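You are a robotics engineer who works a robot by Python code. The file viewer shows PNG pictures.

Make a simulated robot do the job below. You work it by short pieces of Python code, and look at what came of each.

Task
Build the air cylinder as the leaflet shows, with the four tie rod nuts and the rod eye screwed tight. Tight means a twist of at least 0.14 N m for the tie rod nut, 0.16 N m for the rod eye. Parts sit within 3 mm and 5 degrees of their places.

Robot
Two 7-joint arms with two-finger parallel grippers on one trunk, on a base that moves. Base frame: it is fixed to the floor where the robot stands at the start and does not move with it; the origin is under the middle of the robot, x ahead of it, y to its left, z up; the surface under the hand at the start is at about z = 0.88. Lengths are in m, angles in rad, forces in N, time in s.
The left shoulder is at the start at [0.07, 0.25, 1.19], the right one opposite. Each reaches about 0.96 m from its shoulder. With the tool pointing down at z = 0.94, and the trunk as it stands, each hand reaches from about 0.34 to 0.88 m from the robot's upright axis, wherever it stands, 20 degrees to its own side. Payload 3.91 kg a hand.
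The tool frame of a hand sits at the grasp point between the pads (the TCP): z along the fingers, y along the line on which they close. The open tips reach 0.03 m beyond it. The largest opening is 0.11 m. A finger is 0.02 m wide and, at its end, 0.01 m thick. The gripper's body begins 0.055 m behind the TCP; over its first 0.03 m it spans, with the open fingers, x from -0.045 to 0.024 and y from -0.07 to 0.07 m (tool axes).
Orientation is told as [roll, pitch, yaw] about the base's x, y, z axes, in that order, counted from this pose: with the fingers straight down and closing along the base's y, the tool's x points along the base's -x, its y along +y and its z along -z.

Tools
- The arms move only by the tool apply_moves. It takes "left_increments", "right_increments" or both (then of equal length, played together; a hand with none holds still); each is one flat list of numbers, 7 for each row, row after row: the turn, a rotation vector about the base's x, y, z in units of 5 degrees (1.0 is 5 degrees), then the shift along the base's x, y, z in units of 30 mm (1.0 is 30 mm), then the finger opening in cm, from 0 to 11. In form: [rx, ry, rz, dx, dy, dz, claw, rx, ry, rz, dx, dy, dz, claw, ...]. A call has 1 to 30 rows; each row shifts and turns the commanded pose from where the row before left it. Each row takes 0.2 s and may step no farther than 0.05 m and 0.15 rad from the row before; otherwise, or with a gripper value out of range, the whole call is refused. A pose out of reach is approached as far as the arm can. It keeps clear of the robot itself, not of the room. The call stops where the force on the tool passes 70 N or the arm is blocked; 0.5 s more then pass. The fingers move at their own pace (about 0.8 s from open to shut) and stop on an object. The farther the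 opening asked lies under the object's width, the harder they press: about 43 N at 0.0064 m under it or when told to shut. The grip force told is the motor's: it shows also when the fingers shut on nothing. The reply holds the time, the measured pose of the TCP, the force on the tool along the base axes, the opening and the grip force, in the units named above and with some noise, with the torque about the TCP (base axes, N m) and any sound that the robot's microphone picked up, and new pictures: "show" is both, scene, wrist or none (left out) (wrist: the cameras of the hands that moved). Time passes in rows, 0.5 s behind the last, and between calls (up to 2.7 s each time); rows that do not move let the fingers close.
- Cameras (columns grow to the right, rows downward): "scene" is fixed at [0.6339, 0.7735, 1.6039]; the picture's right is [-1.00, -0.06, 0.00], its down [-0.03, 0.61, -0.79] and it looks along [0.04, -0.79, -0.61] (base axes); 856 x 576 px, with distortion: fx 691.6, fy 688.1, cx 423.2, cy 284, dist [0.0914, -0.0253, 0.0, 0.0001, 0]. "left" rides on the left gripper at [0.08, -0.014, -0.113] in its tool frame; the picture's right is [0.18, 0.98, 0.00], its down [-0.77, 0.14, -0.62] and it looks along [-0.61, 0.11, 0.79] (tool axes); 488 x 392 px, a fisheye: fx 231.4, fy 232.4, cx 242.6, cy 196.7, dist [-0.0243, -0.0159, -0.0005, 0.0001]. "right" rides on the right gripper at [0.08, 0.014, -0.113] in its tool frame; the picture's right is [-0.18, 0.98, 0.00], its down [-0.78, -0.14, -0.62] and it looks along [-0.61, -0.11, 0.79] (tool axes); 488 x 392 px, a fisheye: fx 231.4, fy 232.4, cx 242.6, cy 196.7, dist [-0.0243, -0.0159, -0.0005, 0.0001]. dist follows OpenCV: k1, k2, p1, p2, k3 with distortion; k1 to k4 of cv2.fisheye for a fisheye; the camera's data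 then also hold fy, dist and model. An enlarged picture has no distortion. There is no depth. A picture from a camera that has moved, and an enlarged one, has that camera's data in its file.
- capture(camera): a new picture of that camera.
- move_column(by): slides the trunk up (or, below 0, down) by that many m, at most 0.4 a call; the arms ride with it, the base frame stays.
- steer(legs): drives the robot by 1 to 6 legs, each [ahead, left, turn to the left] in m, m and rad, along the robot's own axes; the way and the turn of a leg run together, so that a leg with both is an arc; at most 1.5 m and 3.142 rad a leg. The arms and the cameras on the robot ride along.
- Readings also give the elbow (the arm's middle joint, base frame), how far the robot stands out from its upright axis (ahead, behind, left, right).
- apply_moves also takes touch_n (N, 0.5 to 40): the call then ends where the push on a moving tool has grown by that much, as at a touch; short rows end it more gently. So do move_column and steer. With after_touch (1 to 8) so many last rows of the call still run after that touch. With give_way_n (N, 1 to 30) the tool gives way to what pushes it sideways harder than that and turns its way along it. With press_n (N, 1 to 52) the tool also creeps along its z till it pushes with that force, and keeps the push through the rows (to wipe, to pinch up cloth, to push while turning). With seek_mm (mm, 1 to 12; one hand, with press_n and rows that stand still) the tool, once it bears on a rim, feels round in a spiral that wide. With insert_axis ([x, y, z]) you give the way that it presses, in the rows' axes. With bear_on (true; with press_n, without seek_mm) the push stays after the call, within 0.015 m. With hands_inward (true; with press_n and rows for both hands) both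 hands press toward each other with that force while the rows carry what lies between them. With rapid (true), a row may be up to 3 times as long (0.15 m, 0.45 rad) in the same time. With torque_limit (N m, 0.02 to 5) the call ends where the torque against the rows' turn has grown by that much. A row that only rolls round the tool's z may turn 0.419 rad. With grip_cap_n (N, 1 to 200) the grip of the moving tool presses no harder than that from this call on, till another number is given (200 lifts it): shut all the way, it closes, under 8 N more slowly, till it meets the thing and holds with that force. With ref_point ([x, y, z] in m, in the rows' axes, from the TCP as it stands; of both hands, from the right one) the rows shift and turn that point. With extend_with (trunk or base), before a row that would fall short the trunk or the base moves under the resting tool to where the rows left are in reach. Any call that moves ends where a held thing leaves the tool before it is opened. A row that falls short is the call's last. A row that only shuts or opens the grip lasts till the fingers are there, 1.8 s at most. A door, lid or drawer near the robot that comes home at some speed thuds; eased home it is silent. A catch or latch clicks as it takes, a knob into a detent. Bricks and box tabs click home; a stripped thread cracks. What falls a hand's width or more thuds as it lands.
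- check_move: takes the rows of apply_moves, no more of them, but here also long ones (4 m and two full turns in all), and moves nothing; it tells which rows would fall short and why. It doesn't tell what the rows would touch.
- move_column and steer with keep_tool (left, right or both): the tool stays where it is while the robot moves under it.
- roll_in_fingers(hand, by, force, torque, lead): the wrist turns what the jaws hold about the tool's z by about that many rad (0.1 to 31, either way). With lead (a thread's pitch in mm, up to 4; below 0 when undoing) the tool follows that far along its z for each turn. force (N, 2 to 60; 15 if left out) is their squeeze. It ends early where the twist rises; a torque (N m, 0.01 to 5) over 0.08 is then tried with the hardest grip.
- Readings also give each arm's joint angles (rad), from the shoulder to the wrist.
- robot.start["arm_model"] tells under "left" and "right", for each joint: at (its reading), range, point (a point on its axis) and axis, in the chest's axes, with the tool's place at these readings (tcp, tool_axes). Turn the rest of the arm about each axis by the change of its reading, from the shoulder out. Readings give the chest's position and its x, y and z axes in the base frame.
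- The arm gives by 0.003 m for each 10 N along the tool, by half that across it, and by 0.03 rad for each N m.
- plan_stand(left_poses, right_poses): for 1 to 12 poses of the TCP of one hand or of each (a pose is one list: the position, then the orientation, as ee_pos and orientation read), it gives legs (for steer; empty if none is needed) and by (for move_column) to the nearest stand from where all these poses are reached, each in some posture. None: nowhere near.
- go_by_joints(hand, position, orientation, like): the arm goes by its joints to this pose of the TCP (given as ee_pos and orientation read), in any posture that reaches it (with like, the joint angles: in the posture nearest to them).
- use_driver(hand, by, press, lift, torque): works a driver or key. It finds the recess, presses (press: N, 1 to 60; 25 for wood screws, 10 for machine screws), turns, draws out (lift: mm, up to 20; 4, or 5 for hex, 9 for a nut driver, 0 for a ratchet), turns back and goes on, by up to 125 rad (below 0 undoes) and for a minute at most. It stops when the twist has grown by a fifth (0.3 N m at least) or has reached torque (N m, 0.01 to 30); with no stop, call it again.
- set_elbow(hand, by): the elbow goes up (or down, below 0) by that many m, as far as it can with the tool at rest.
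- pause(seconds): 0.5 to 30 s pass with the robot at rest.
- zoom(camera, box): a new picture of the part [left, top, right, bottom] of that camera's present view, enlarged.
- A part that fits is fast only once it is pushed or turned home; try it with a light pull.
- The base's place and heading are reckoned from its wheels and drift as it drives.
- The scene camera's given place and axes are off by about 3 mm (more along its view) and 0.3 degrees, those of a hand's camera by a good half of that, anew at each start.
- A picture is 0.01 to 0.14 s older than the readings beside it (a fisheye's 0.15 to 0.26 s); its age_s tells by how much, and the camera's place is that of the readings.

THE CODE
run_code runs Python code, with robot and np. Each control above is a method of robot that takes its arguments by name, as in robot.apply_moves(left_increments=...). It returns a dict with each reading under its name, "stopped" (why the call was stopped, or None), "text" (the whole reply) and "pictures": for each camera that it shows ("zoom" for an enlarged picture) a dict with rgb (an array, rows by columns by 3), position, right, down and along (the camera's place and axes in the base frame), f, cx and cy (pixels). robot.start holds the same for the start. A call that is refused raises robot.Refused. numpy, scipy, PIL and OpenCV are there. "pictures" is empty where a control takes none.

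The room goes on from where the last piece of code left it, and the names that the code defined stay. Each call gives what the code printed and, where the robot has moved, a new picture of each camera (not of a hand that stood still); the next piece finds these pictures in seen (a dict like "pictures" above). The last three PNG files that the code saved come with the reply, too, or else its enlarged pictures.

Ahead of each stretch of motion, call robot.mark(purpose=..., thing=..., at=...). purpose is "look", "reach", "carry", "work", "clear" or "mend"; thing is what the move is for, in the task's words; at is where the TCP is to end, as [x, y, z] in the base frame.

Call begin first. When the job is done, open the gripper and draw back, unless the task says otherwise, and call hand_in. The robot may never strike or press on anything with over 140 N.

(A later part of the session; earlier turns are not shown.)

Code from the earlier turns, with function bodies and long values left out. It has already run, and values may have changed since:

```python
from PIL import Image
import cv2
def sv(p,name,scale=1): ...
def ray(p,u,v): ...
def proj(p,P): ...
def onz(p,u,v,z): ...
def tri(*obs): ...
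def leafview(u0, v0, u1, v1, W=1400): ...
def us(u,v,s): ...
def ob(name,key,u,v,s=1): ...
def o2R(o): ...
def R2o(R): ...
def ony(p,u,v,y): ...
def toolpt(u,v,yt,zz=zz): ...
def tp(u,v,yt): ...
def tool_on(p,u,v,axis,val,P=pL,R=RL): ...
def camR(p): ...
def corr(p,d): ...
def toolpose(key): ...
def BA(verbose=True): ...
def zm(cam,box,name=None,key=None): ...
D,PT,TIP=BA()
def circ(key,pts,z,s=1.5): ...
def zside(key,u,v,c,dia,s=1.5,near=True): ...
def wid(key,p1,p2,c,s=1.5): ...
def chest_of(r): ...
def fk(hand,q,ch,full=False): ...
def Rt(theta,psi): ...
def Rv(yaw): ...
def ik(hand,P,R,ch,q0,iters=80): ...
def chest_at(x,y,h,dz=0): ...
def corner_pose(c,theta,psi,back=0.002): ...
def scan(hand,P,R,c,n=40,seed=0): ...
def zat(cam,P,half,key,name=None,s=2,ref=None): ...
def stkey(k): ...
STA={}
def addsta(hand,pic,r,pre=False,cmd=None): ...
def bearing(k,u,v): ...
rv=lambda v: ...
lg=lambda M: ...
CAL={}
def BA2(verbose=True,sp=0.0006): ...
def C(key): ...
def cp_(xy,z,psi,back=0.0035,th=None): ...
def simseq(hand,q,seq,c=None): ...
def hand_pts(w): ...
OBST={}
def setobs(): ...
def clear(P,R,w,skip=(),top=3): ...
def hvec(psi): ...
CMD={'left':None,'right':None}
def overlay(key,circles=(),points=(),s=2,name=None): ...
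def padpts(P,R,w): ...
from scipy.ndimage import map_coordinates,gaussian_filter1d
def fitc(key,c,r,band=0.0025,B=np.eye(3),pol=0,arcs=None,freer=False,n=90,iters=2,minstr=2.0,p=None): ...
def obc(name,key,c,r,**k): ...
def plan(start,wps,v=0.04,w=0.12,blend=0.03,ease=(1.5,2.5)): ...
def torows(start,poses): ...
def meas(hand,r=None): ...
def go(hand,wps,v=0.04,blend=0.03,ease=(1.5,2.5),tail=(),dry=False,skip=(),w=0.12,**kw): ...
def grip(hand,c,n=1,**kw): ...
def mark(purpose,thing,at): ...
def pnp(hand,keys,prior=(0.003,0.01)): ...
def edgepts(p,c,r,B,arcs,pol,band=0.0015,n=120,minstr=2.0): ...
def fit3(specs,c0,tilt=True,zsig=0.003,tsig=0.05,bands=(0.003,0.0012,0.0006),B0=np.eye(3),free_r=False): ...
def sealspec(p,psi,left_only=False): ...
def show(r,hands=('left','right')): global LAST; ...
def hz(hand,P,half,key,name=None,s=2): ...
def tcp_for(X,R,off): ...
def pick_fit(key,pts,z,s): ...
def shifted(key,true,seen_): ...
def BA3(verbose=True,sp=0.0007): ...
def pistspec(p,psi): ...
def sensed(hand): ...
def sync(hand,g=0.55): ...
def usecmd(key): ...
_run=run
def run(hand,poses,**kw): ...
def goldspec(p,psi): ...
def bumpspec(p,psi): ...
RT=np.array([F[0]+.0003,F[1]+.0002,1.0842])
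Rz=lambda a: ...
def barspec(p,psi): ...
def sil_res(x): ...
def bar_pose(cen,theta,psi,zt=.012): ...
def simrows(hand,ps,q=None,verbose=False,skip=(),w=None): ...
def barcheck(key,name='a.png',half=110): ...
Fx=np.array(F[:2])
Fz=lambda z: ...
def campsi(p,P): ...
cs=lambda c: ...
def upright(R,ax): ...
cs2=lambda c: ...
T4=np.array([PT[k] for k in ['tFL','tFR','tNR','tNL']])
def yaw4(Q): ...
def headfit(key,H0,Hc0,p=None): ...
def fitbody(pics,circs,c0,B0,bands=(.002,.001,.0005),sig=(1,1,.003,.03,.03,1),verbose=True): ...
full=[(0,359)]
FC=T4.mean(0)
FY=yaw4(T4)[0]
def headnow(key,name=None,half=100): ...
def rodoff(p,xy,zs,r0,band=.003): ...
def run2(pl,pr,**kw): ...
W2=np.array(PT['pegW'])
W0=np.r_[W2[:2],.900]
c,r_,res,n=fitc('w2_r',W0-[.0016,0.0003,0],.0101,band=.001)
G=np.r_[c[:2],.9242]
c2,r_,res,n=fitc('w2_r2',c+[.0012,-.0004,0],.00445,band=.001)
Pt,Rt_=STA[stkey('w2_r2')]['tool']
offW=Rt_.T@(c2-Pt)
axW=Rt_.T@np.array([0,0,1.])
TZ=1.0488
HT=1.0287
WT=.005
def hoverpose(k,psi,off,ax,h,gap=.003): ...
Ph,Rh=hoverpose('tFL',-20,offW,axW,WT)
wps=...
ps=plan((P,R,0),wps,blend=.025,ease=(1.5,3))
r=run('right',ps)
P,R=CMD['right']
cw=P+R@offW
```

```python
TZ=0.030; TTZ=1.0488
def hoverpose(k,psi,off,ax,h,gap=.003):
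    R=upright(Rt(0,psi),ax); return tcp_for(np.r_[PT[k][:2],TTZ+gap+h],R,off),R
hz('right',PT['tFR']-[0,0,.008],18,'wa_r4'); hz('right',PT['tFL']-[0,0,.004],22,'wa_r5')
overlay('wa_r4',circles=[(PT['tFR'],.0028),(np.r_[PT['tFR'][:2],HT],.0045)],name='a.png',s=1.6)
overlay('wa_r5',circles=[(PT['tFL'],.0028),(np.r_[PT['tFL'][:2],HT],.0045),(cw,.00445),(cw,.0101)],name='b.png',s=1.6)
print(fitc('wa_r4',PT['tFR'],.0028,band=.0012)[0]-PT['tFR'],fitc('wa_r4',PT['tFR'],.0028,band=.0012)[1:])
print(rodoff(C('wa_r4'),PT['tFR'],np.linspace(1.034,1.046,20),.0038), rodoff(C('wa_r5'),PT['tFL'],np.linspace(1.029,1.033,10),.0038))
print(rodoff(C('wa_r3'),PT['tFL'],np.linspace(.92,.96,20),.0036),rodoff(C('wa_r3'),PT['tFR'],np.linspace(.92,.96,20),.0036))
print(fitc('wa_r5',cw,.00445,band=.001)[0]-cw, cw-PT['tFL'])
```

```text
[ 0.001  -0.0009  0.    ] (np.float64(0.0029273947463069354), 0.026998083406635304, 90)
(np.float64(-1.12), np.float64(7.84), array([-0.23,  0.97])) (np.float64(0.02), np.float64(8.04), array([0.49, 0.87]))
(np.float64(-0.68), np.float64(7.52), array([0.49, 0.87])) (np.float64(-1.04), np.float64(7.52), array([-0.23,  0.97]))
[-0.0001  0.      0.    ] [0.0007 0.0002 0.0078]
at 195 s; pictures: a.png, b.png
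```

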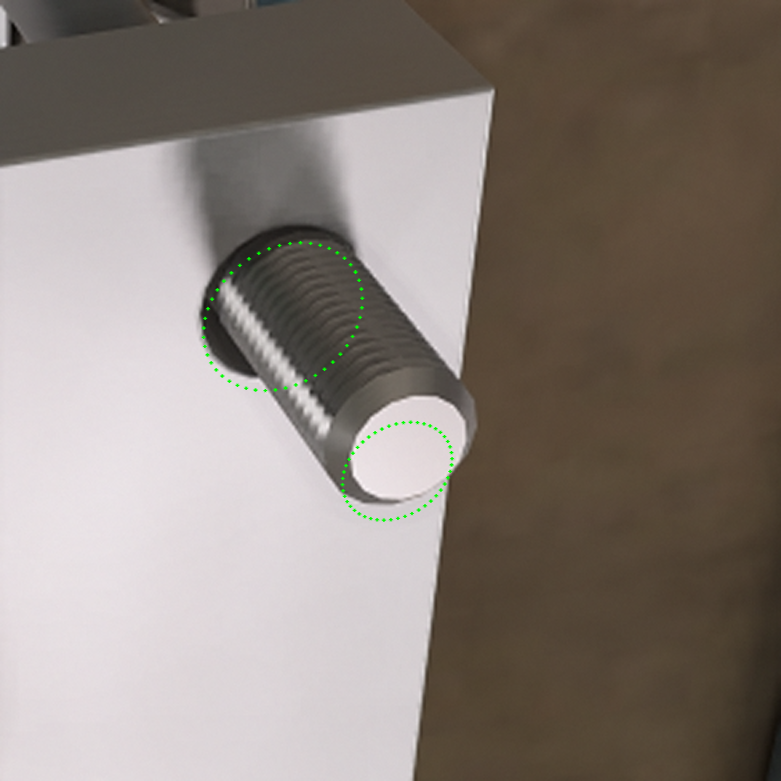

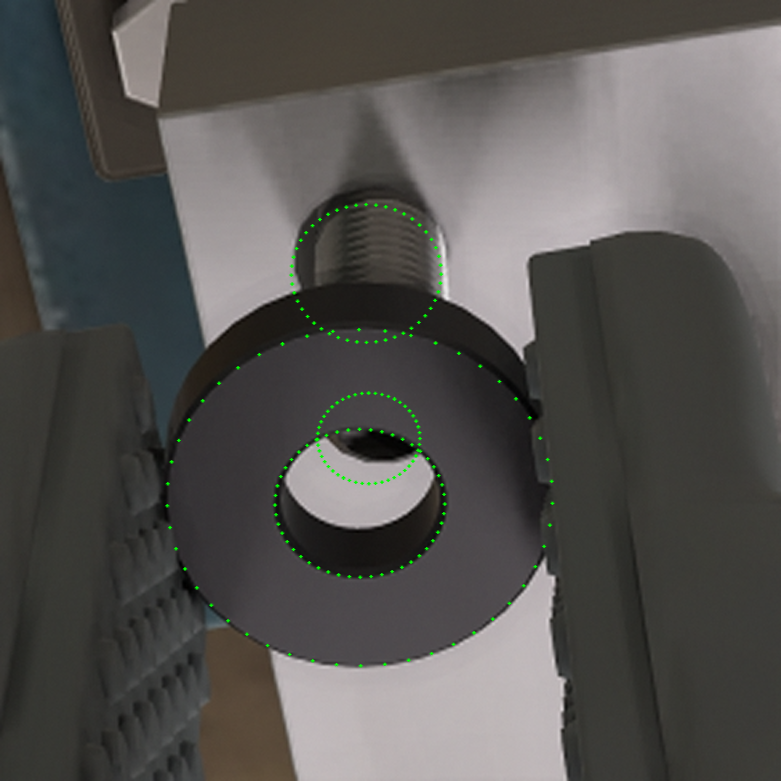

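```python
def lower(dxy,total,touch=6,first=.003,R=None,hand='right',thing='washer',claw=0):
    P,R0_=CMD[hand]; R=R0_ if R is None else R; P0=P.copy()
    mark('carry',thing,P+np.r_[dxy,-total])
    dz=[0.0005,first-.001,first+.001,first+.003]
    while dz[-1]<total-.007: dz.append(dz[-1]+.0045)
    dz+=list(np.arange(max(dz[-1]+.002,total-.003),total+.004,.002))
    r=run(hand,[(P+np.r_[dxy,-d],R,claw) for d in dz],touch_n=touch)
    print('down',np.round((meas(hand)[0]-P0)*1e3,1),'expected',total*1e3); return r
r=lower([.0001,-.00115],.0222,R=Rh)
hz('right',PT['tFL']-[0,0,.012],35,'wa_r6','a.png',1.6)
```

```text
t 197.4 stopped: stopped in row 10 (right hand): the force on the tool changed by as much as was asked; the commanded pose now lies on the row's line, as far along as the tool got
right [ 0.5989 -0.0209  1.0592] [ 0.003 -0.001  2.793] F [-1.5, 1.6, 1.3] T [0.0, 0.01, -0.01] w 0.0198 g 43.1 
   q [1.742, -0.166, -1.639, 1.171, 1.761, -1.548, -1.826] el [0.366, -0.315, 1.2566]
  >> right joints allow a turn about the tool's z of: [5.061, -1.047]
   rows 10 meas-target mm [-1.8 -0.   3.7] mrad [-1.5  1.6  0.5]
   sync [-0.5  0.4  0.2] [-2.   1.4  0.2]
down [ -1.7  -1.2 -21.8] expected 22.2
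at 197 s; pictures: scene, right, a.png
```

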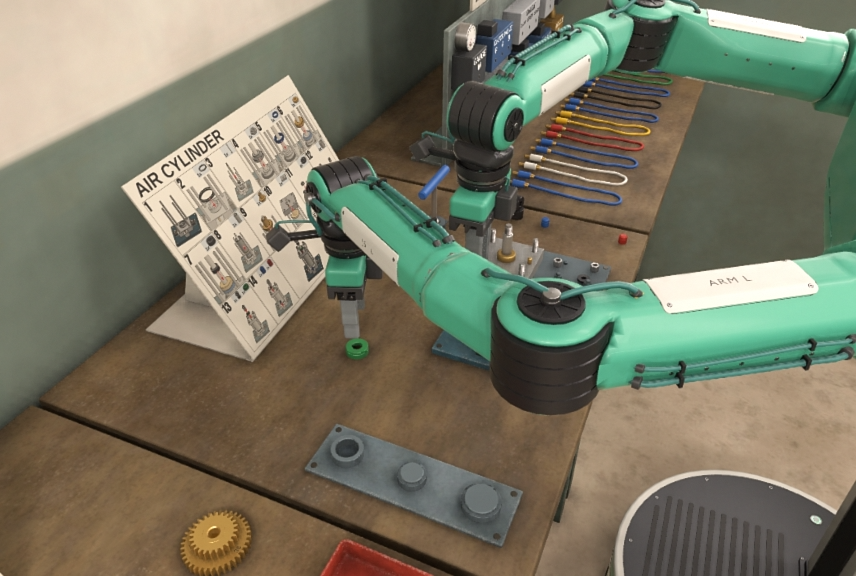

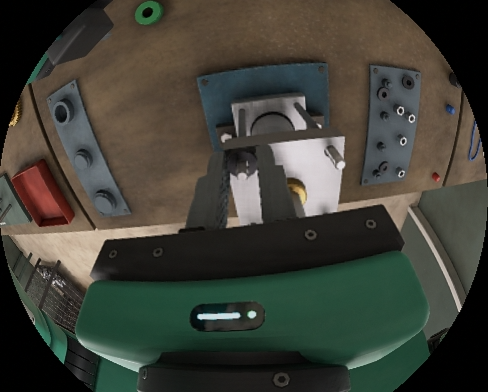

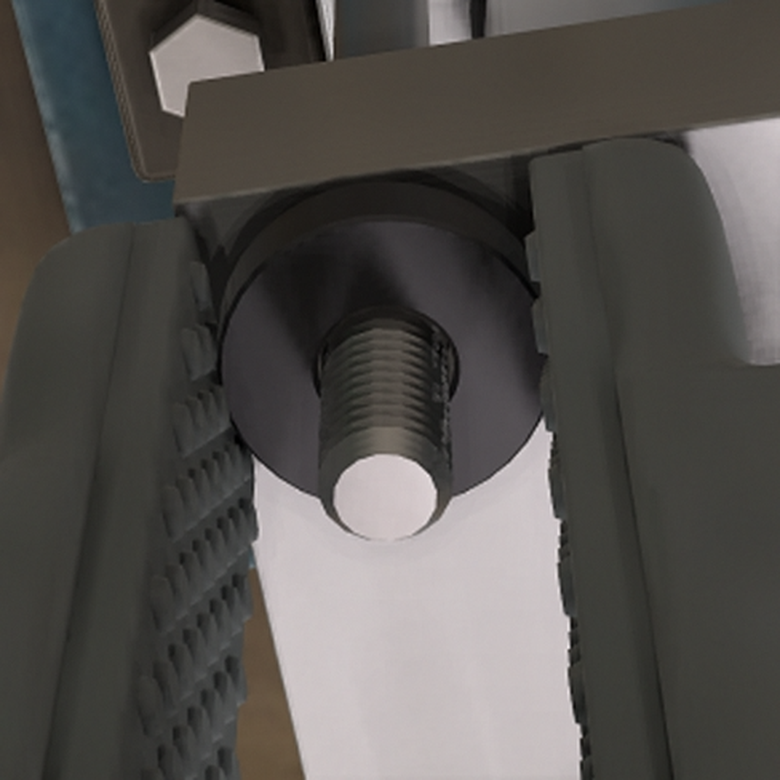

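```python
for k in ['w1','w3','w4']: OBST[k]=OBST[k][:3]+(.891 if k!='w4' else .896,)
def travel(G,R,claw,rel,hov=.032,thing='washer',hand='right',ztop=1.125,dry=False):
    P,R0_=CMD[hand]; H=G+[0,0,0]-R[:,2]*hov
    d=H[:2]-P[:2]; u=d/np.linalg.norm(d); Rm=lambda t: rv(t*lg(R@R0_.T))@R0_
    wps=[(P+[0,0,.025],R0_,rel,.02),(np.r_[P[:2],ztop],R0_,rel,.03),(np.r_[P[:2]+d*.62,ztop-.012],Rm(.6),claw,.04),(H+[0,0,.05],R,claw,.04),(H,R,claw,.02)]
    ps=[(P,R0_,rel)]+plan((P,R0_,rel),wps,blend=.028,ease=(1.5,2.5))
    simrows(hand,ps[3:])
    if dry: return ps
    mark('reach',thing,G); return run(hand,ps)
W3=np.array([.5333,-.2051,.890])
c,r_,res,n=fitc('w34_r',W3-[.0015,0,0],.0101,band=.002); print(c,r_,res)
ps=travel(np.r_[W3[:2],.916],Rt(0,-35),3.0,2.8,dry=True)
```

```text
[ 0.5312 -0.2063  0.89  ] 0.010154125024313619 0.09999999999999963
rows 12 max err 0.0001 max step 0.11 min|j6| 1.39 arm (101, 'headon', 11) hand ((16.6, 'tips', 'rod'), 0) end [ 1.62  0.3  -1.77  1.62  1.61 -1.39 -1.58] [ 0.31 -0.49  1.21]
at 197 s; pictures: none, as the robot has not moved
```

```python
r=travel(np.r_[W3[:2],.916],Rt(0,-35),3.0,2.8)
hz('right',W3,32,'w3_r'); c,r_,res,n=fitc('w3_r',W3,.0101,band=.0025); print((c-W3)*1e3,r_,res,n)
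c_,r_,res,n=fitc('w3_r',c,.0043,band=.001); print((c_-W3)*1e3,r_,res,n)
P,R=CMD['right']
overlay('w3_r',circles=[(c,.0101),(c,.00445)],points=padpts(np.r_[c[:2],.916],R,.028),name='a.png',s=1.6)
hz('right',np.array([.538,-.255,.892]),26,'w4_r','b.png',1.6)
zat('scene',PT['tFL']-[.03,0.03,.01],32,'wa_s7','c.png',1.3)
```

```text
rows 12 max err 0.0001 max step 0.11 min|j6| 1.39 arm (101, 'headon', 11) hand ((16.6, 'tips', 'rod'), 0) end [ 1.62  0.3  -1.77  1.62  1.61 -1.39 -1.58] [ 0.31 -0.49  1.21]
t 200.8 stopped: None
right [ 0.5325 -0.2058  0.9458] [-0.007  0.004  2.529] F [1.3, 0.4, 0.3] T [0.0, -0.02, 0.04] w 0.0294 g 0.1 
   q [1.604, 0.316, -1.754, 1.642, 1.581, -1.388, -1.566] el [0.3029, -0.4945, 1.2042]
  >> right joints allow a turn about the tool's z of: [4.538, -1.396]
   rows 15 meas-target mm [-0.8 -0.7 -2.2] mrad [ 3.4 -7.3 -1.7]
   sync [ 0.2 -0.1 -2.2] [ 2.6 -6.9 -1.3]
[-0.0077 -1.7539  0.    ] 0.009940517060962752 0.09999999999999948 90
[-0.0474 -1.7376  0.    ] 0.004500964471312857 0.04999999999999906 90
at 201 s; pictures: scene, right, a.png, b.png, c.png
```

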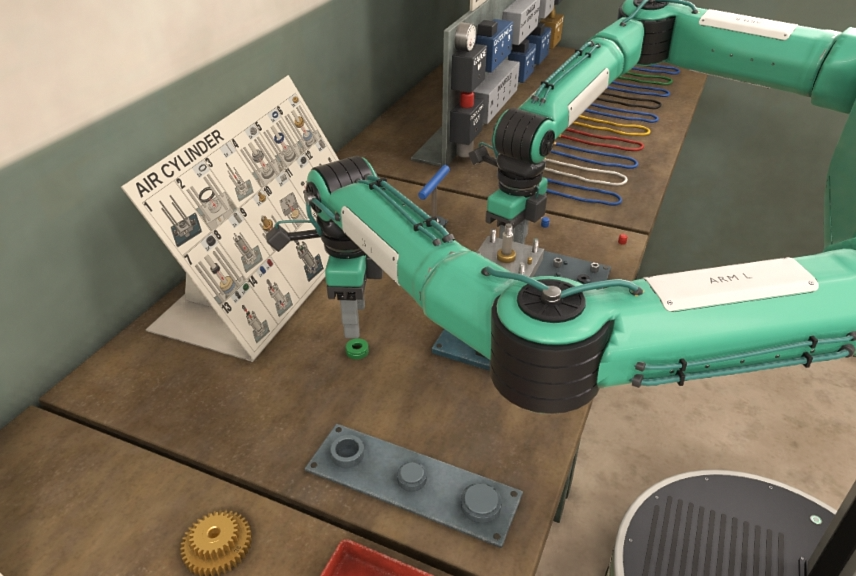

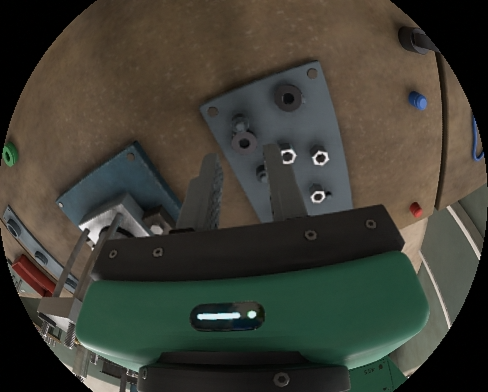

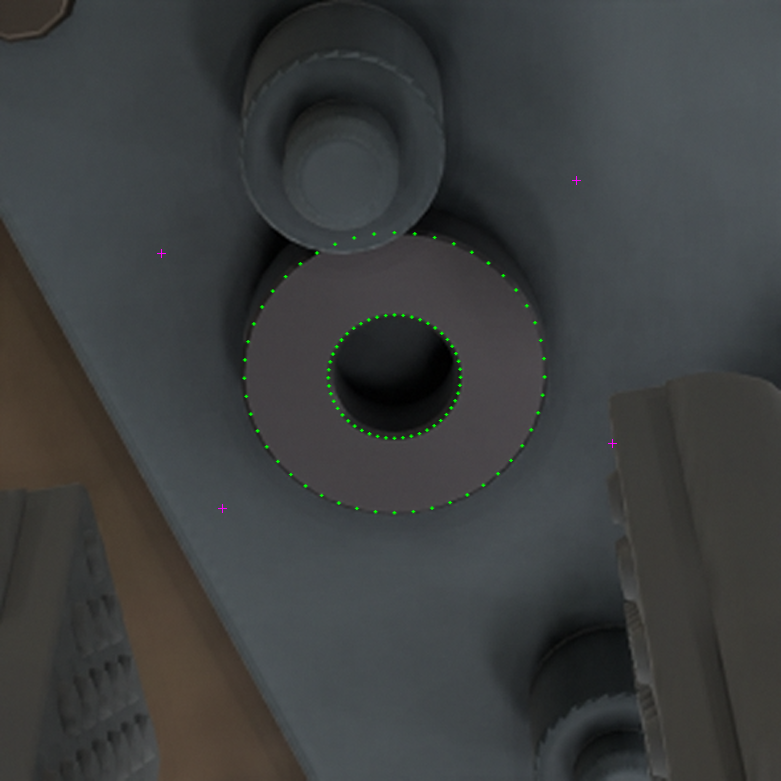

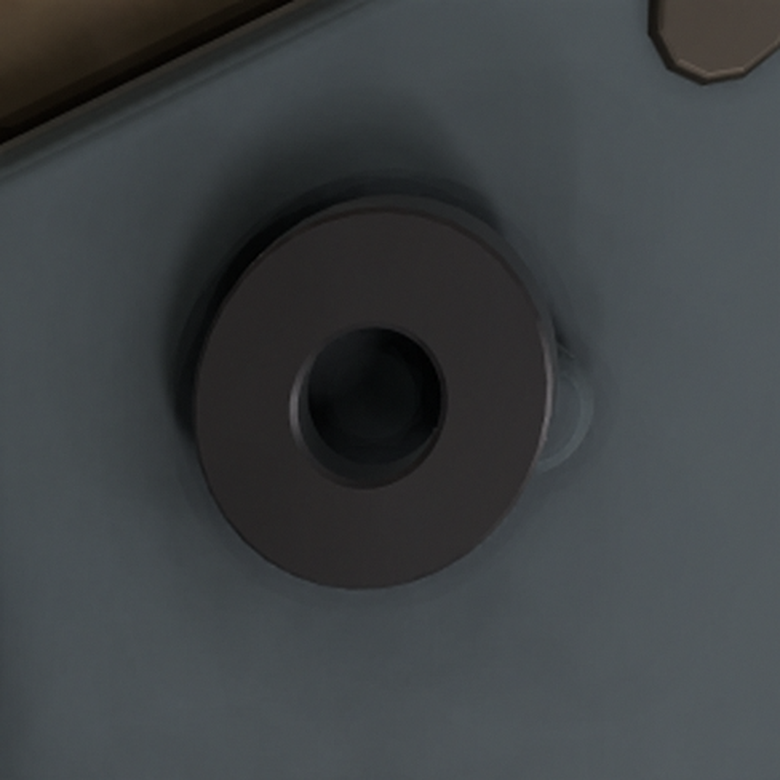

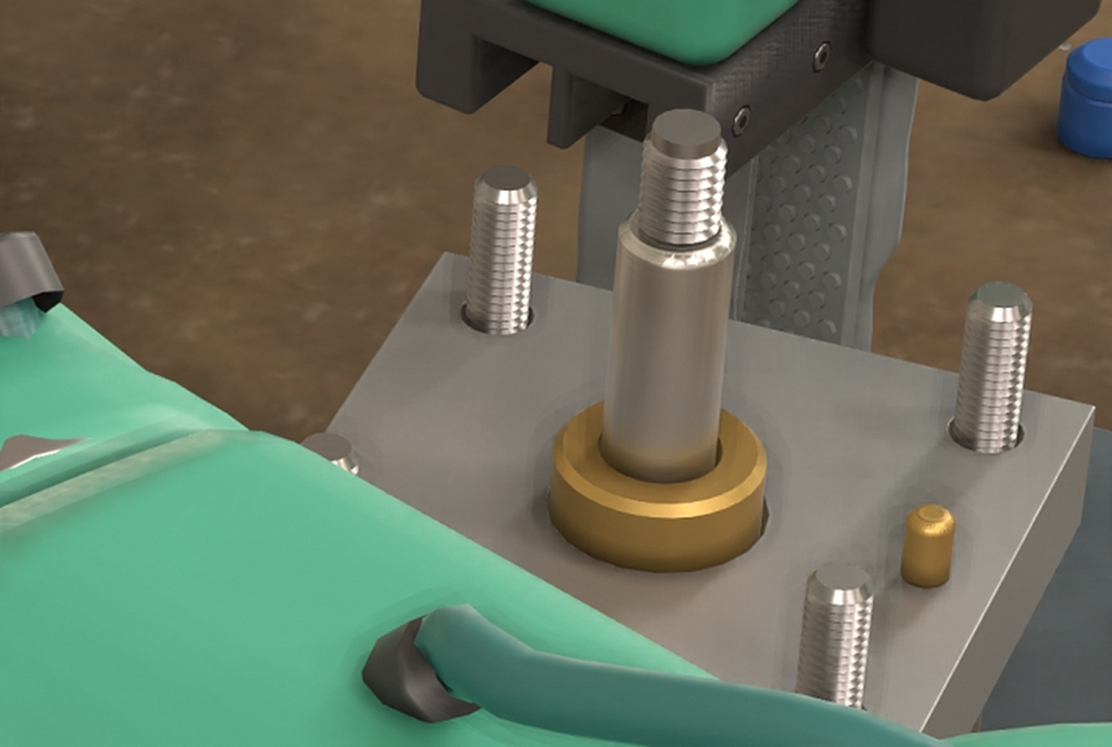

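```python
NZ=.898
def hexfit(key,c0,af=.0128,p=None,band=.002,yaw0=None):
    "fit the outline of a nut's top face (bright inside); returns centre, direction of a flat's normal (deg), across flats"
    p=p or C(key); im=p['rgb'].astype(float).mean(2)
    gy,gx=np.gradient(cv2.GaussianBlur(im,(0,0),1.2))
    def score(x):
        c=c0+np.r_[x[:2],0]; s=0; 
        th=x[2]+np.arange(6)*np.pi/3; n=np.c_[np.cos(th),np.sin(th),0*th]; t=np.c_[-np.sin(th),np.cos(th),0*th]
        u=np.linspace(-.24,.24,9)*x[3]; X=(c+n*x[3]/2)[:,None,:]+u[None,:,None]*t[:,None,:]; N=np.repeat(n,9,0); X=X.reshape(-1,3)
        a=proj(p,X-N*.00025); b=proj(p,X+N*.00025)
        v=map_coordinates(im,[a[:,1],a[:,0]],order=1,mode='nearest')-map_coordinates(im,[b[:,1],b[:,0]],order=1,mode='nearest')
        return np.mean(np.tanh(v/40))
    best=(-9,)
    for dx in np.arange(-band,band+1e-9,.0004):
        for dy in np.arange(-band,band+1e-9,.0004):
            for th in (np.radians(np.arange(0,60,6)) if yaw0 is None else np.radians([yaw0-4,yaw0,yaw0+4])):
                s=score([dx,dy,th,af])
                if s>best[0]: best=(s,dx,dy,th)
    from scipy.optimize import minimize
    sc=np.array([1e-3,1e-3,.1,1e-3]); x0=np.r_[best[1:],af]/sc
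    o=minimize(lambda x:-score(x*sc),x0,method='Nelder-Mead',options=dict(initial_simplex=np.vstack([x0,x0+np.eye(4)*.25]),xatol=.005)); x=o.x*sc
    return c0+np.r_[x[:2],0],np.degrees(x[2])%60,x[3],-o.fun
def hexpts(c,yaw,af): 
    th=np.radians(yaw+30+np.arange(6)*60); return list(c+af/np.sqrt(3)*np.c_[np.cos(th),np.sin(th),0*th])
NUT={}
for k in ['n2','n3','n4']:
    c0=np.r_[OBST[k][:2],NZ]; o=hexfit('tr_r1',c0-[.0015,.0005,0]); NUT[k]=o; print(k,o)
hz('right',np.array([.49,-.23,.898]),45,'nu_r')
pts=[]
for k in ['n3','n4']:
    o=hexfit('nu_r',np.r_[OBST[k][:2],NZ]-[0,.0015,0]); print(k,o); pts+=hexpts(*o[:3]); OBST[k]=(*o[0][:2],.0075,.899)
overlay('nu_r',points=pts,name='a.png',s=2)
OBST['pegF']=(c[0]+.0142,c[1]-.0099,.0068,.9016)
for psi in (-35,-30,-25,-20):
    print(psi,clear(np.r_[c[:2],.916],Rt(0,psi),.026,('w3',)),clear(np.r_[c[:2],.916],Rt(0,psi),.020,('w3',)))
```

```text
n2 (array([ 0.4504, -0.2198,  0.898 ]), np.float64(11.117566592669586), np.float64(0.012212245381714653), np.float64(0.962614961623346))
n3 (array([ 0.482 , -0.2439,  0.898 ]), np.float64(8.243746669762695), np.float64(0.01263950161087344), np.float64(0.9409008306259281))
n4 (array([ 0.502 , -0.2247,  0.898 ]), np.float64(26.660460278449037), np.float64(0.012718929419671761), np.float64(0.9271820754722282))
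n3 (array([ 0.4844, -0.2447,  0.898 ]), np.float64(8.659455966015415), np.float64(0.012287041739712951), np.float64(0.9618080958313409))
n4 (array([ 0.5041, -0.2258,  0.898 ]), np.float64(27.179024384883633), np.float64(0.01166992746302882), np.float64(0.8158104883674738))
-35 [(2.6, 'tips', 'n4'), (5.2, 'tips', 'table'), (7.8, 'tips', 'pegF')] [(5.2, 'tips', 'table'), (5.3, 'tips', 'pegF'), (5.6, 'tips', 'n4')]
-30 [(2.6, 'tips', 'n4'), (5.2, 'tips', 'table'), (6.6, 'tips', 'pegF')] [(4.1, 'tips', 'pegF'), (5.2, 'tips', 'table'), (5.2, 'tips', 'n4')]
-25 [(3.1, 'tips', 'n4'), (5.2, 'tips', 'pegF'), (5.2, 'tips', 'table')] [(2.8, 'tips', 'pegF'), (5.2, 'tips', 'table'), (5.3, 'tips', 'n4')]
-20 [(3.8, 'tips', 'pegF'), (4.3, 'tips', 'n4'), (5.2, 'tips', 'table')] [(1.5, 'tips', 'pegF'), (5.2, 'tips', 'table'), (5.9, 'tips', 'n4')]
at 201 s; pictures: a.png
```

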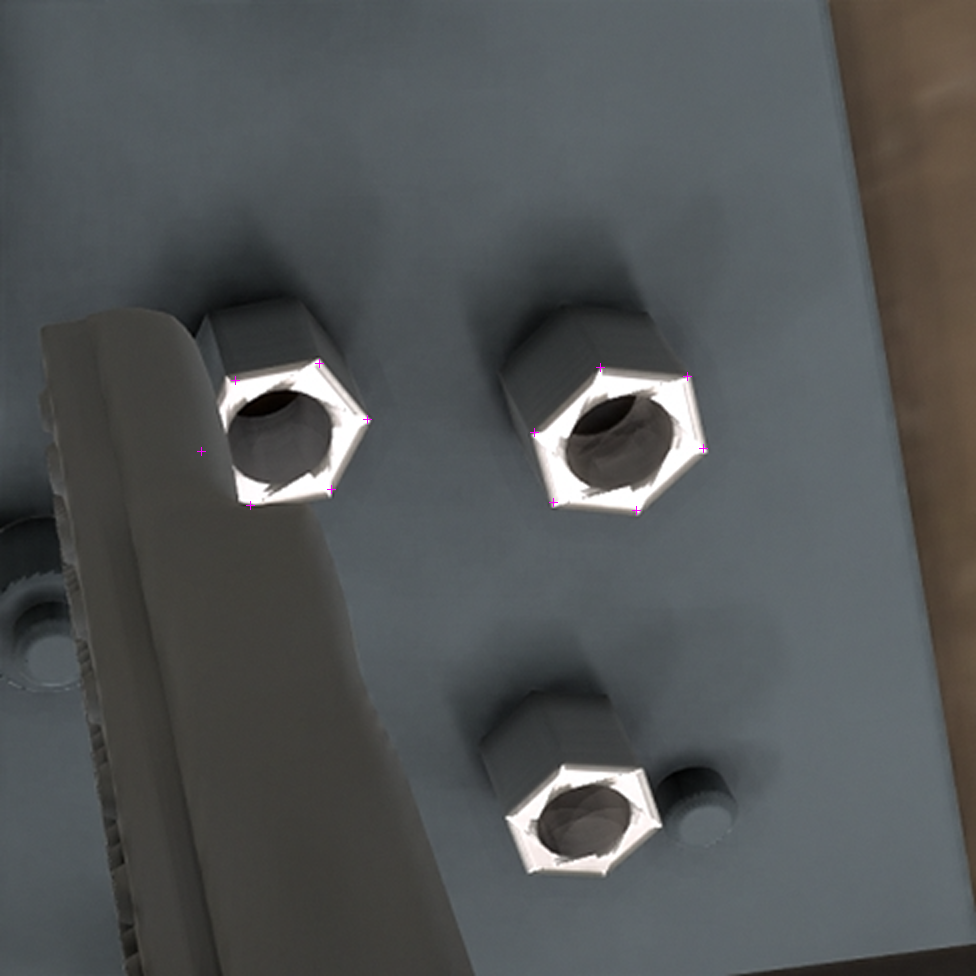

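```python
def pick(G,R,claw,thing,touch=5,hand='right',below=.003,up=.0006,**kw):
    "go down to G; stop at a touch of the tray, ease up, shut"
    P,R0_=CMD[hand]; mark('reach',thing,G); z=R[:,2]
    h=(G-P)@z; n=max(2,int(np.ceil((h-.003)/.005))); ps=[]
    for i in range(1,n+1):
        t=min(1,i/2.5); s=(h-.003)*i/n; X=G-z*(h-s); X=X+(1-t)*((P-G)-z*((P-G)@z)); ps.append((X,rv(t*lg(R@R0_.T))@R0_,claw))
    ps+=[(G+z*d,R,claw) for d in np.arange(-.0015,below+1e-6,.0015)]
    E=ps[-1][0]-z*up; ps+=[(E,R,claw),(E,R,0),(E,R,0)]
    r=run(hand,ps,touch_n=touch,after_touch=3,**kw); print('TCP',meas(hand)[0],'goal',G); return r
G=np.r_[c[:2],.9150]
r=pick(G,Rt(0,-25),2.5,'washer')
hz('right',c,36,'w3_r2'); Pt,Rt_=STA[stkey('w3_r2')]['tool']
w0=Pt+Rt_@np.array([0,0,.0255]); c2,r_,res,n=fitc('w3_r2',w0,.00445,band=.002); print(c2,r_,res,Rt_.T@(c2-Pt)*1e3)
overlay('w3_r2',circles=[(c2,.0101),(c2,.00445)],points=padpts(Pt,Rt_,r['right_grip_width']),name='a.png',s=1.6)
```

```text
t 204.1 stopped: None
right [ 0.5327 -0.2077  0.9163] [-0.001  0.     2.705] F [-0.1, 0.1, -0.6] T [0.03, 0.01, 0.01] w 0.0197 g 42.8 
   q [1.574, 0.309, -1.789, 1.628, 1.557, -1.349, -1.744] el [0.3031, -0.4911, 1.1884]
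  >> right joints allow a turn about the tool's z of: [4.712, -1.222] | a touch in row 12; it went on from row 13
   rows 13 meas-target mm [-0.6 -0.8  3.7] mrad [ 0.9 -0.4 -0.3]
   sync [-0.8 -0.9  3.6] [ 1.9 -1.5 -0.6]
TCP [ 0.5327 -0.2077  0.9163] goal [ 0.5333 -0.2069  0.915 ]
[ 0.533  -0.2074  0.8891] 0.004531791579214239 8.822968069508355e-16 [ 0.0893  0.0406 25.5   ]
at 204 s; pictures: scene, right, a.png
```

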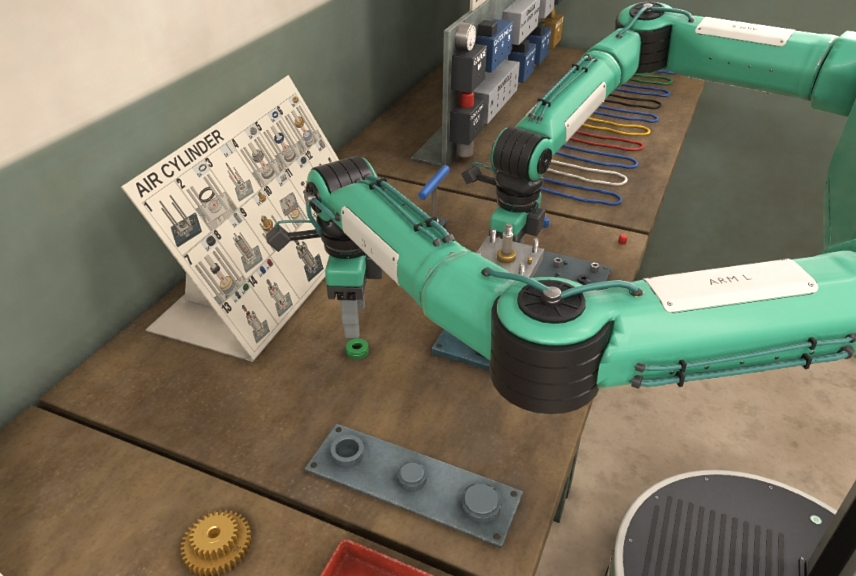

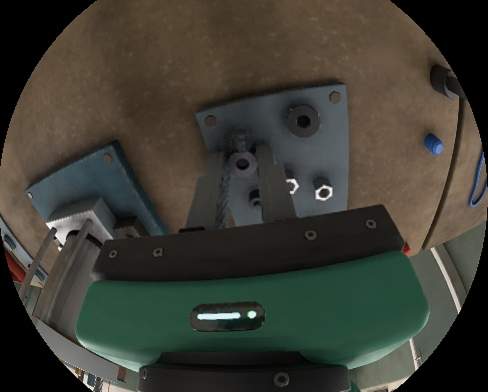

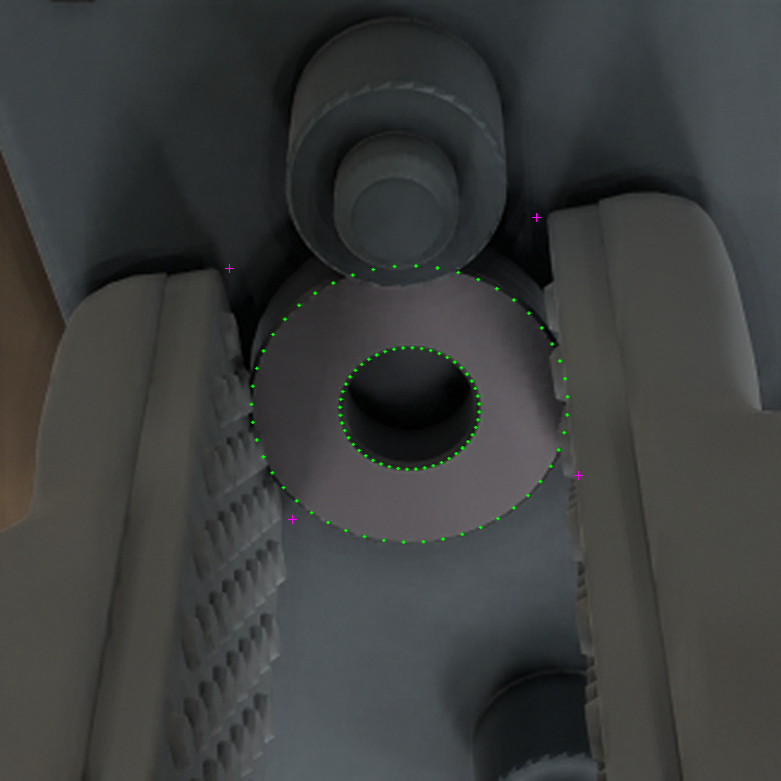

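```python
CMD['right']=(CMD['right'][0]+[0,0,.0016],CMD['right'][1])
def pick(G,R,claw,thing,touch=5,hand='right',below=.003,up=.0006,**kw):
    "go down to G; stop at a touch of the tray, ease up, shut"
    P,R0_=CMD[hand]; mark('reach',thing,G); z=R[:,2]
    h=(G-P)@z; n=max(2,int(np.ceil((h-.003)/.005))); ps=[]
    for i in range(1,n+1):
        t=min(1,i/2.5); s=(h-.003)*i/n; X=G-z*(h-s); X=X+(1-t)*((P-G)-z*((P-G)@z)); ps.append((X,rv(t*lg(R@R0_.T))@R0_,claw))
    ps+=[(G+z*d,R,claw) for d in np.arange(-.0015,below+1e-6,.0015)]
    E=ps[-1][0]-z*up; ps+=[(E,R,claw),(E,R,0),(E,R,0)]
    r=_run(hand,ps,touch_n=touch,after_touch=3,**kw)
    Ps,Rs=sensed(hand); CMD[hand]=(E+z*((Ps-E)@z),R); print('   sync',*sync(hand)); print('TCP',meas(hand)[0],'goal',G); return r
def carry(k,psi,off,ax,h,thing,gap=.003,ztop=None,hand='right',lift=.03):
    Ph,Rh=hoverpose(k,psi,off,ax,h,gap); P,R=CMD[hand]; Rm=lambda t: rv(t*lg(Rh@R.T))@R
    d=Ph[:2]-P[:2]; u=d/np.linalg.norm(d); ztop=ztop or Ph[2]+.025
    wps=[(P+[0,0,lift],R,0,.015),(np.r_[P[:2]+d*.3,ztop-.035],Rm(.5),0,.035),(np.r_[Ph[:2]-u*.035,ztop+.005],Rm(.95),0,.03),(np.r_[Ph[:2],ztop-.004],Rh,0,.018),(Ph,Rh,0,.01)]
    ps=plan((P,R,0),wps,blend=.022,ease=(1.5,3)); simrows(hand,ps[3:],w=.02)
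    mark('carry',thing,Ph-[0,0,.02]); return run(hand,ps),Rh
def hidden(X,hand='right',w=.02,m=.003):
    P,R=CMD[hand]; o=CAL['T'][hand][0]; x=R.T@(X-P); S=o+(x-o)*np.linspace(.05,1,200)[:,None]
    bx=[(-.011,.011,w/2,w/2+.0095,0,.03),(-.011,.011,-w/2-.0095,-w/2,0,.03),(-.011,.011,w/2,w/2+.0145,-.058,0.003),(-.011,.011,-w/2-.0145,-w/2,-.058,.003),(-.024,.024,-.052,.052,-.11,-.055),(-.011,.011,-w/2,w/2,.015,.032)]
    for b in bx:
        b=np.array(b).reshape(3,2)
        if ((S>b[:,0]-m)&(S<b[:,1]+m)).all(1).any(): return True
    Wd=P+S@R.T
    return bool(((np.hypot(*(Wd[:,:2]-Fx).T)<.007+m)&(Wd[:,2]<1.085+m)).any()) and np.linalg.norm(X[:2]-Fx)>.01
def tieoff(k,key,w=.02,tops=None,hand='right'):
    "where the fixture seems to be (x,y,z offset) from this hand pose"
    A=[];b=[];i=0; ims=[]
    for n,X,r0 in [(n,PT[n],.00292) for n in (tops if tops is not None else ['tFL','tFR','tNL','tNR']) if n!=k]+[('rod',RT,.00395)]:
        if hidden(X,hand,w,r0): continue
        kk=f'{key}_{n}'; hz(hand,X,14,kk); c,r_,res,m=fitc(kk,X,r0,band=.002); p=C(kk)
        d=X-p['position']; print(n,np.round((c-X)[:2]*1e3,2),round(r_*1e3,2),round(res,3),m)
        ims.append(cv2.resize(overlay(kk,circles=[(c,r_)],s=1),(300,300)))
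        if abs(r_-r0)>.00025 or m<60: continue
        for j in (0,1): a=np.zeros(3); a[j]=1; a[2]=-d[j]/d[2]; A.append(a/.00015); b.append((c-X)[j]/.00015)
    A.append(np.array([0,0,1/.0006])); b.append(0)
    for j in (0,1): a=np.zeros(3); a[j]=1/.003; A.append(a); b.append(0)
    x=np.linalg.lstsq(np.array(A),np.array(b),rcond=None)[0]; print('fixture offset mm',np.round(x*1e3,2))
    if ims: Image.fromarray(np.hstack(ims)).save('t.png')
    return x
offW=Rt_.T@(c2-Pt); axW=Rt_.T@np.array([0,0,1.]); OBST.pop('w3')
r,Rh=carry('tFR',-25,offW,axW,WT,'washer')
x=tieoff('tFR','wb')
P,R=CMD['right']; cw=P+R@offW; print('washer-rod',(cw-PT['tFR']-x)*1e3)
hz('right',PT['tFR']-[0,0,.004],22,'wb_r5'); overlay('wb_r5',circles=[(PT['tFR']+x,.0029),(np.r_[PT['tFR'][:2],1.031]+x,.0039),(cw,.00445),(cw,.0101)],name='a.png',s=1.4)
zat('scene',PT['tFR']+[0,0,.005],14,'wb_s3'); overlay('wb_s3',circles=[(PT['tFR'],.0028),(cw-x,.0101),(cw-x-[0,0,WT],.0101)],name='b.png',s=1.1)
```

```text
rows 11 max err 0.0002 max step 0.10 min|j6| 1.45 arm (123, 'tFR', 0) hand ((6.4, 'tips', 'tFR'), 10) end [ 1.77 -0.01 -1.63  1.33  1.78 -1.56 -1.73] [ 0.35 -0.37  1.27]
t 207.5 stopped: None
right [ 0.5762 -0.0812  1.0814] [-0.001  0.001  2.705] F [-0.8, -0.8, 0.5] T [-0.04, -0.04, -0.01] w 0.0197 g 42.6 
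   q [1.78, 0.002, -1.621, 1.358, 1.78, -1.562, -1.714] el [0.3488, -0.3771, 1.2716]
  >> right joints allow a turn about the tool's z of: [5.061, -1.222]
   rows 14 meas-target mm [-0.5 -1.7 -0.9] mrad [-0.6 -0.5 -0.3]
   sync [-0.3 -1.1 -0.8] [-0.5 -0.8 -1.3]
tFL [-0.94 -1.32] 2.94 0.015 90
fixture offset mm [-0.95 -1.3  -0.03]
washer-rod [0.8206 0.6873 7.6109]
at 208 s; pictures: scene, right, t.png, a.png, b.png
```

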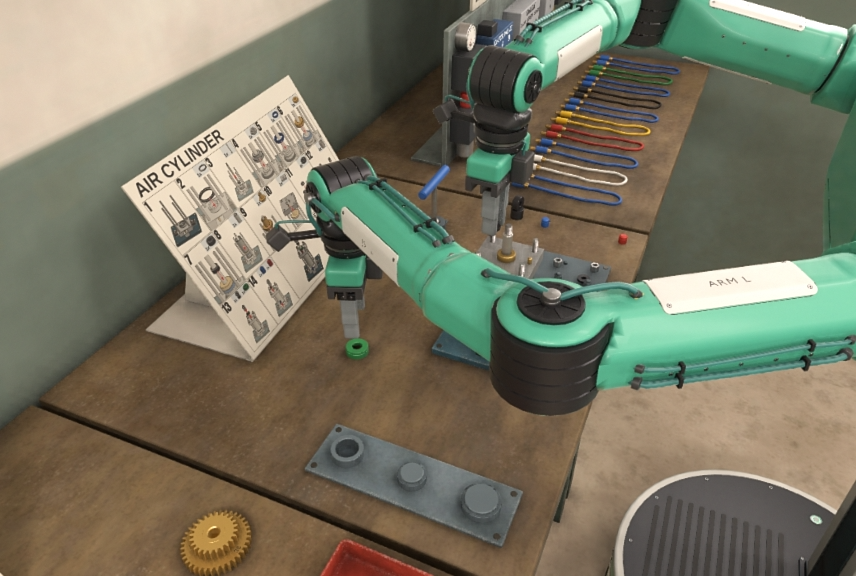

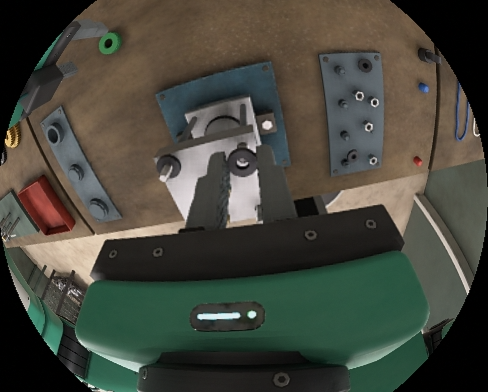

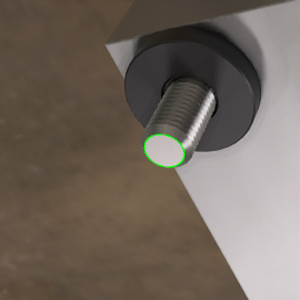

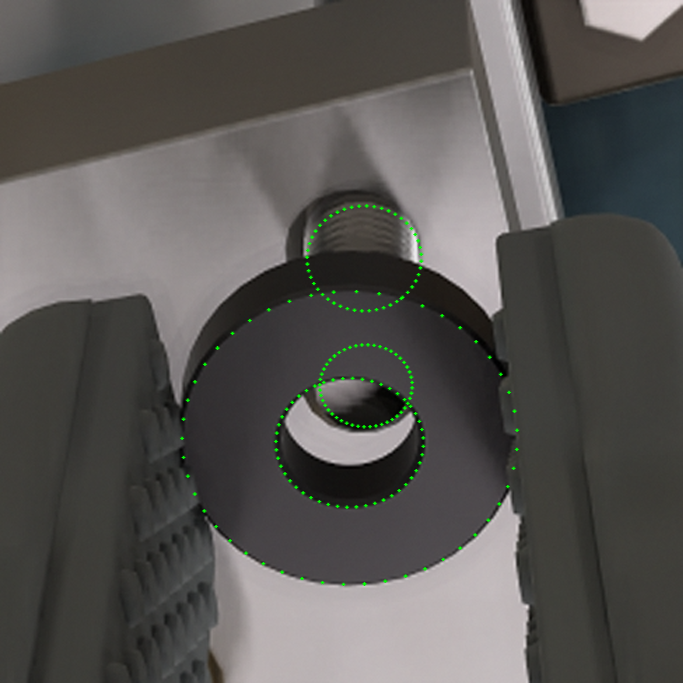

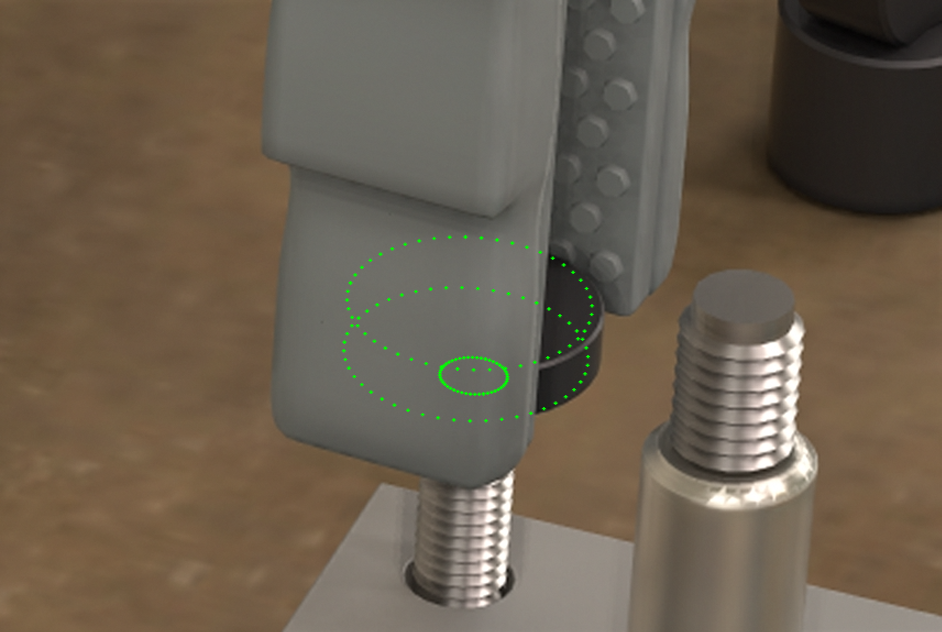

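```python
r=lower([-.0002,-.00065],.0225,R=Rh)
hz('right',PT['tFR']-[0,0,.012],35,'wb_r6','a.png',1.2)
# pose of the leaning washer from the earlier pictures
def tiltfit(pics,c0,B0,sig=(1,1,.002,1,1,1e-4),bands=(.002,.001,.0005)): return fitbody(pics,[(np.zeros(3),.0100,full,0),(np.zeros(3),.00445,full,0)],c0,B0,bands=bands,sig=sig)
for t,hd in [(20,60)]:
    n=np.array([np.sin(np.radians(t))*np.cos(np.radians(hd)),np.sin(np.radians(t))*np.sin(np.radians(hd)),np.cos(np.radians(t))]); B0=rv(np.cross([0,0,1.],n)/np.sin(np.radians(t))*np.radians(t))
    for key in ['w4_r','w34_r']:
        c4w,B4w=tiltfit([C(key)],np.array([.5379,-.2553,.8935])+(0 if key=='w4_r' else np.array([-.002,.0005,0])),B0); n=B4w[:,2]
        print(key,c4w,'tilt',np.degrees(np.arccos(n[2])),'toward',np.degrees(np.arctan2(n[1],n[0])))
        overlay(key,circles=[(c4w,.01,B4w),(c4w,.00445,B4w),(c4w-WT*n,.0101,B4w)],name='b.png' if key=='w4_r' else 'c.png',s=1.5)
```

```text
t 210.3 stopped: stopped in row 10 (right hand): the force on the tool changed by as much as was asked; the commanded pose now lies on the row's line, as far along as the tool got
right [ 0.5763 -0.0801  1.061 ] [-0.001  0.001  2.705] F [0.3, -0.1, 0.6] T [-0.04, -0.03, 0.01] w 0.0197 g 42.8 
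   q [1.747, 0.003, -1.634, 1.37, 1.752, -1.541, -1.705] el [0.3502, -0.378, 1.2589]
  >> right joints allow a turn about the tool's z of: [5.061, -1.222]
   rows 10 meas-target mm [-0.1  0.6  4.7] mrad [-0.6 -0.5 -0.3]
   sync [ 0.3  0.8 -0. ] [-0.8 -0.8 -0.9]
down [ -0.3  -0.  -20.8] expected 22.5
fitbody shift mm [ 0.77 -0.58  1.79] rot mrad [102.9  63.2  -0. ] res 0.067
w4_r [ 0.5387 -0.2559  0.8953] tilt 17.734943164859214 toward 40.72180804741629
fitbody shift mm [ 0.01 -0.05  2.81] rot mrad [98.2 90.4 -0. ] res 0.068
w34_r [ 0.5359 -0.2549  0.8963] tilt 19.10209114255538 toward 38.45111931255437
at 210 s; pictures: scene, right, a.png, b.png, c.png
```

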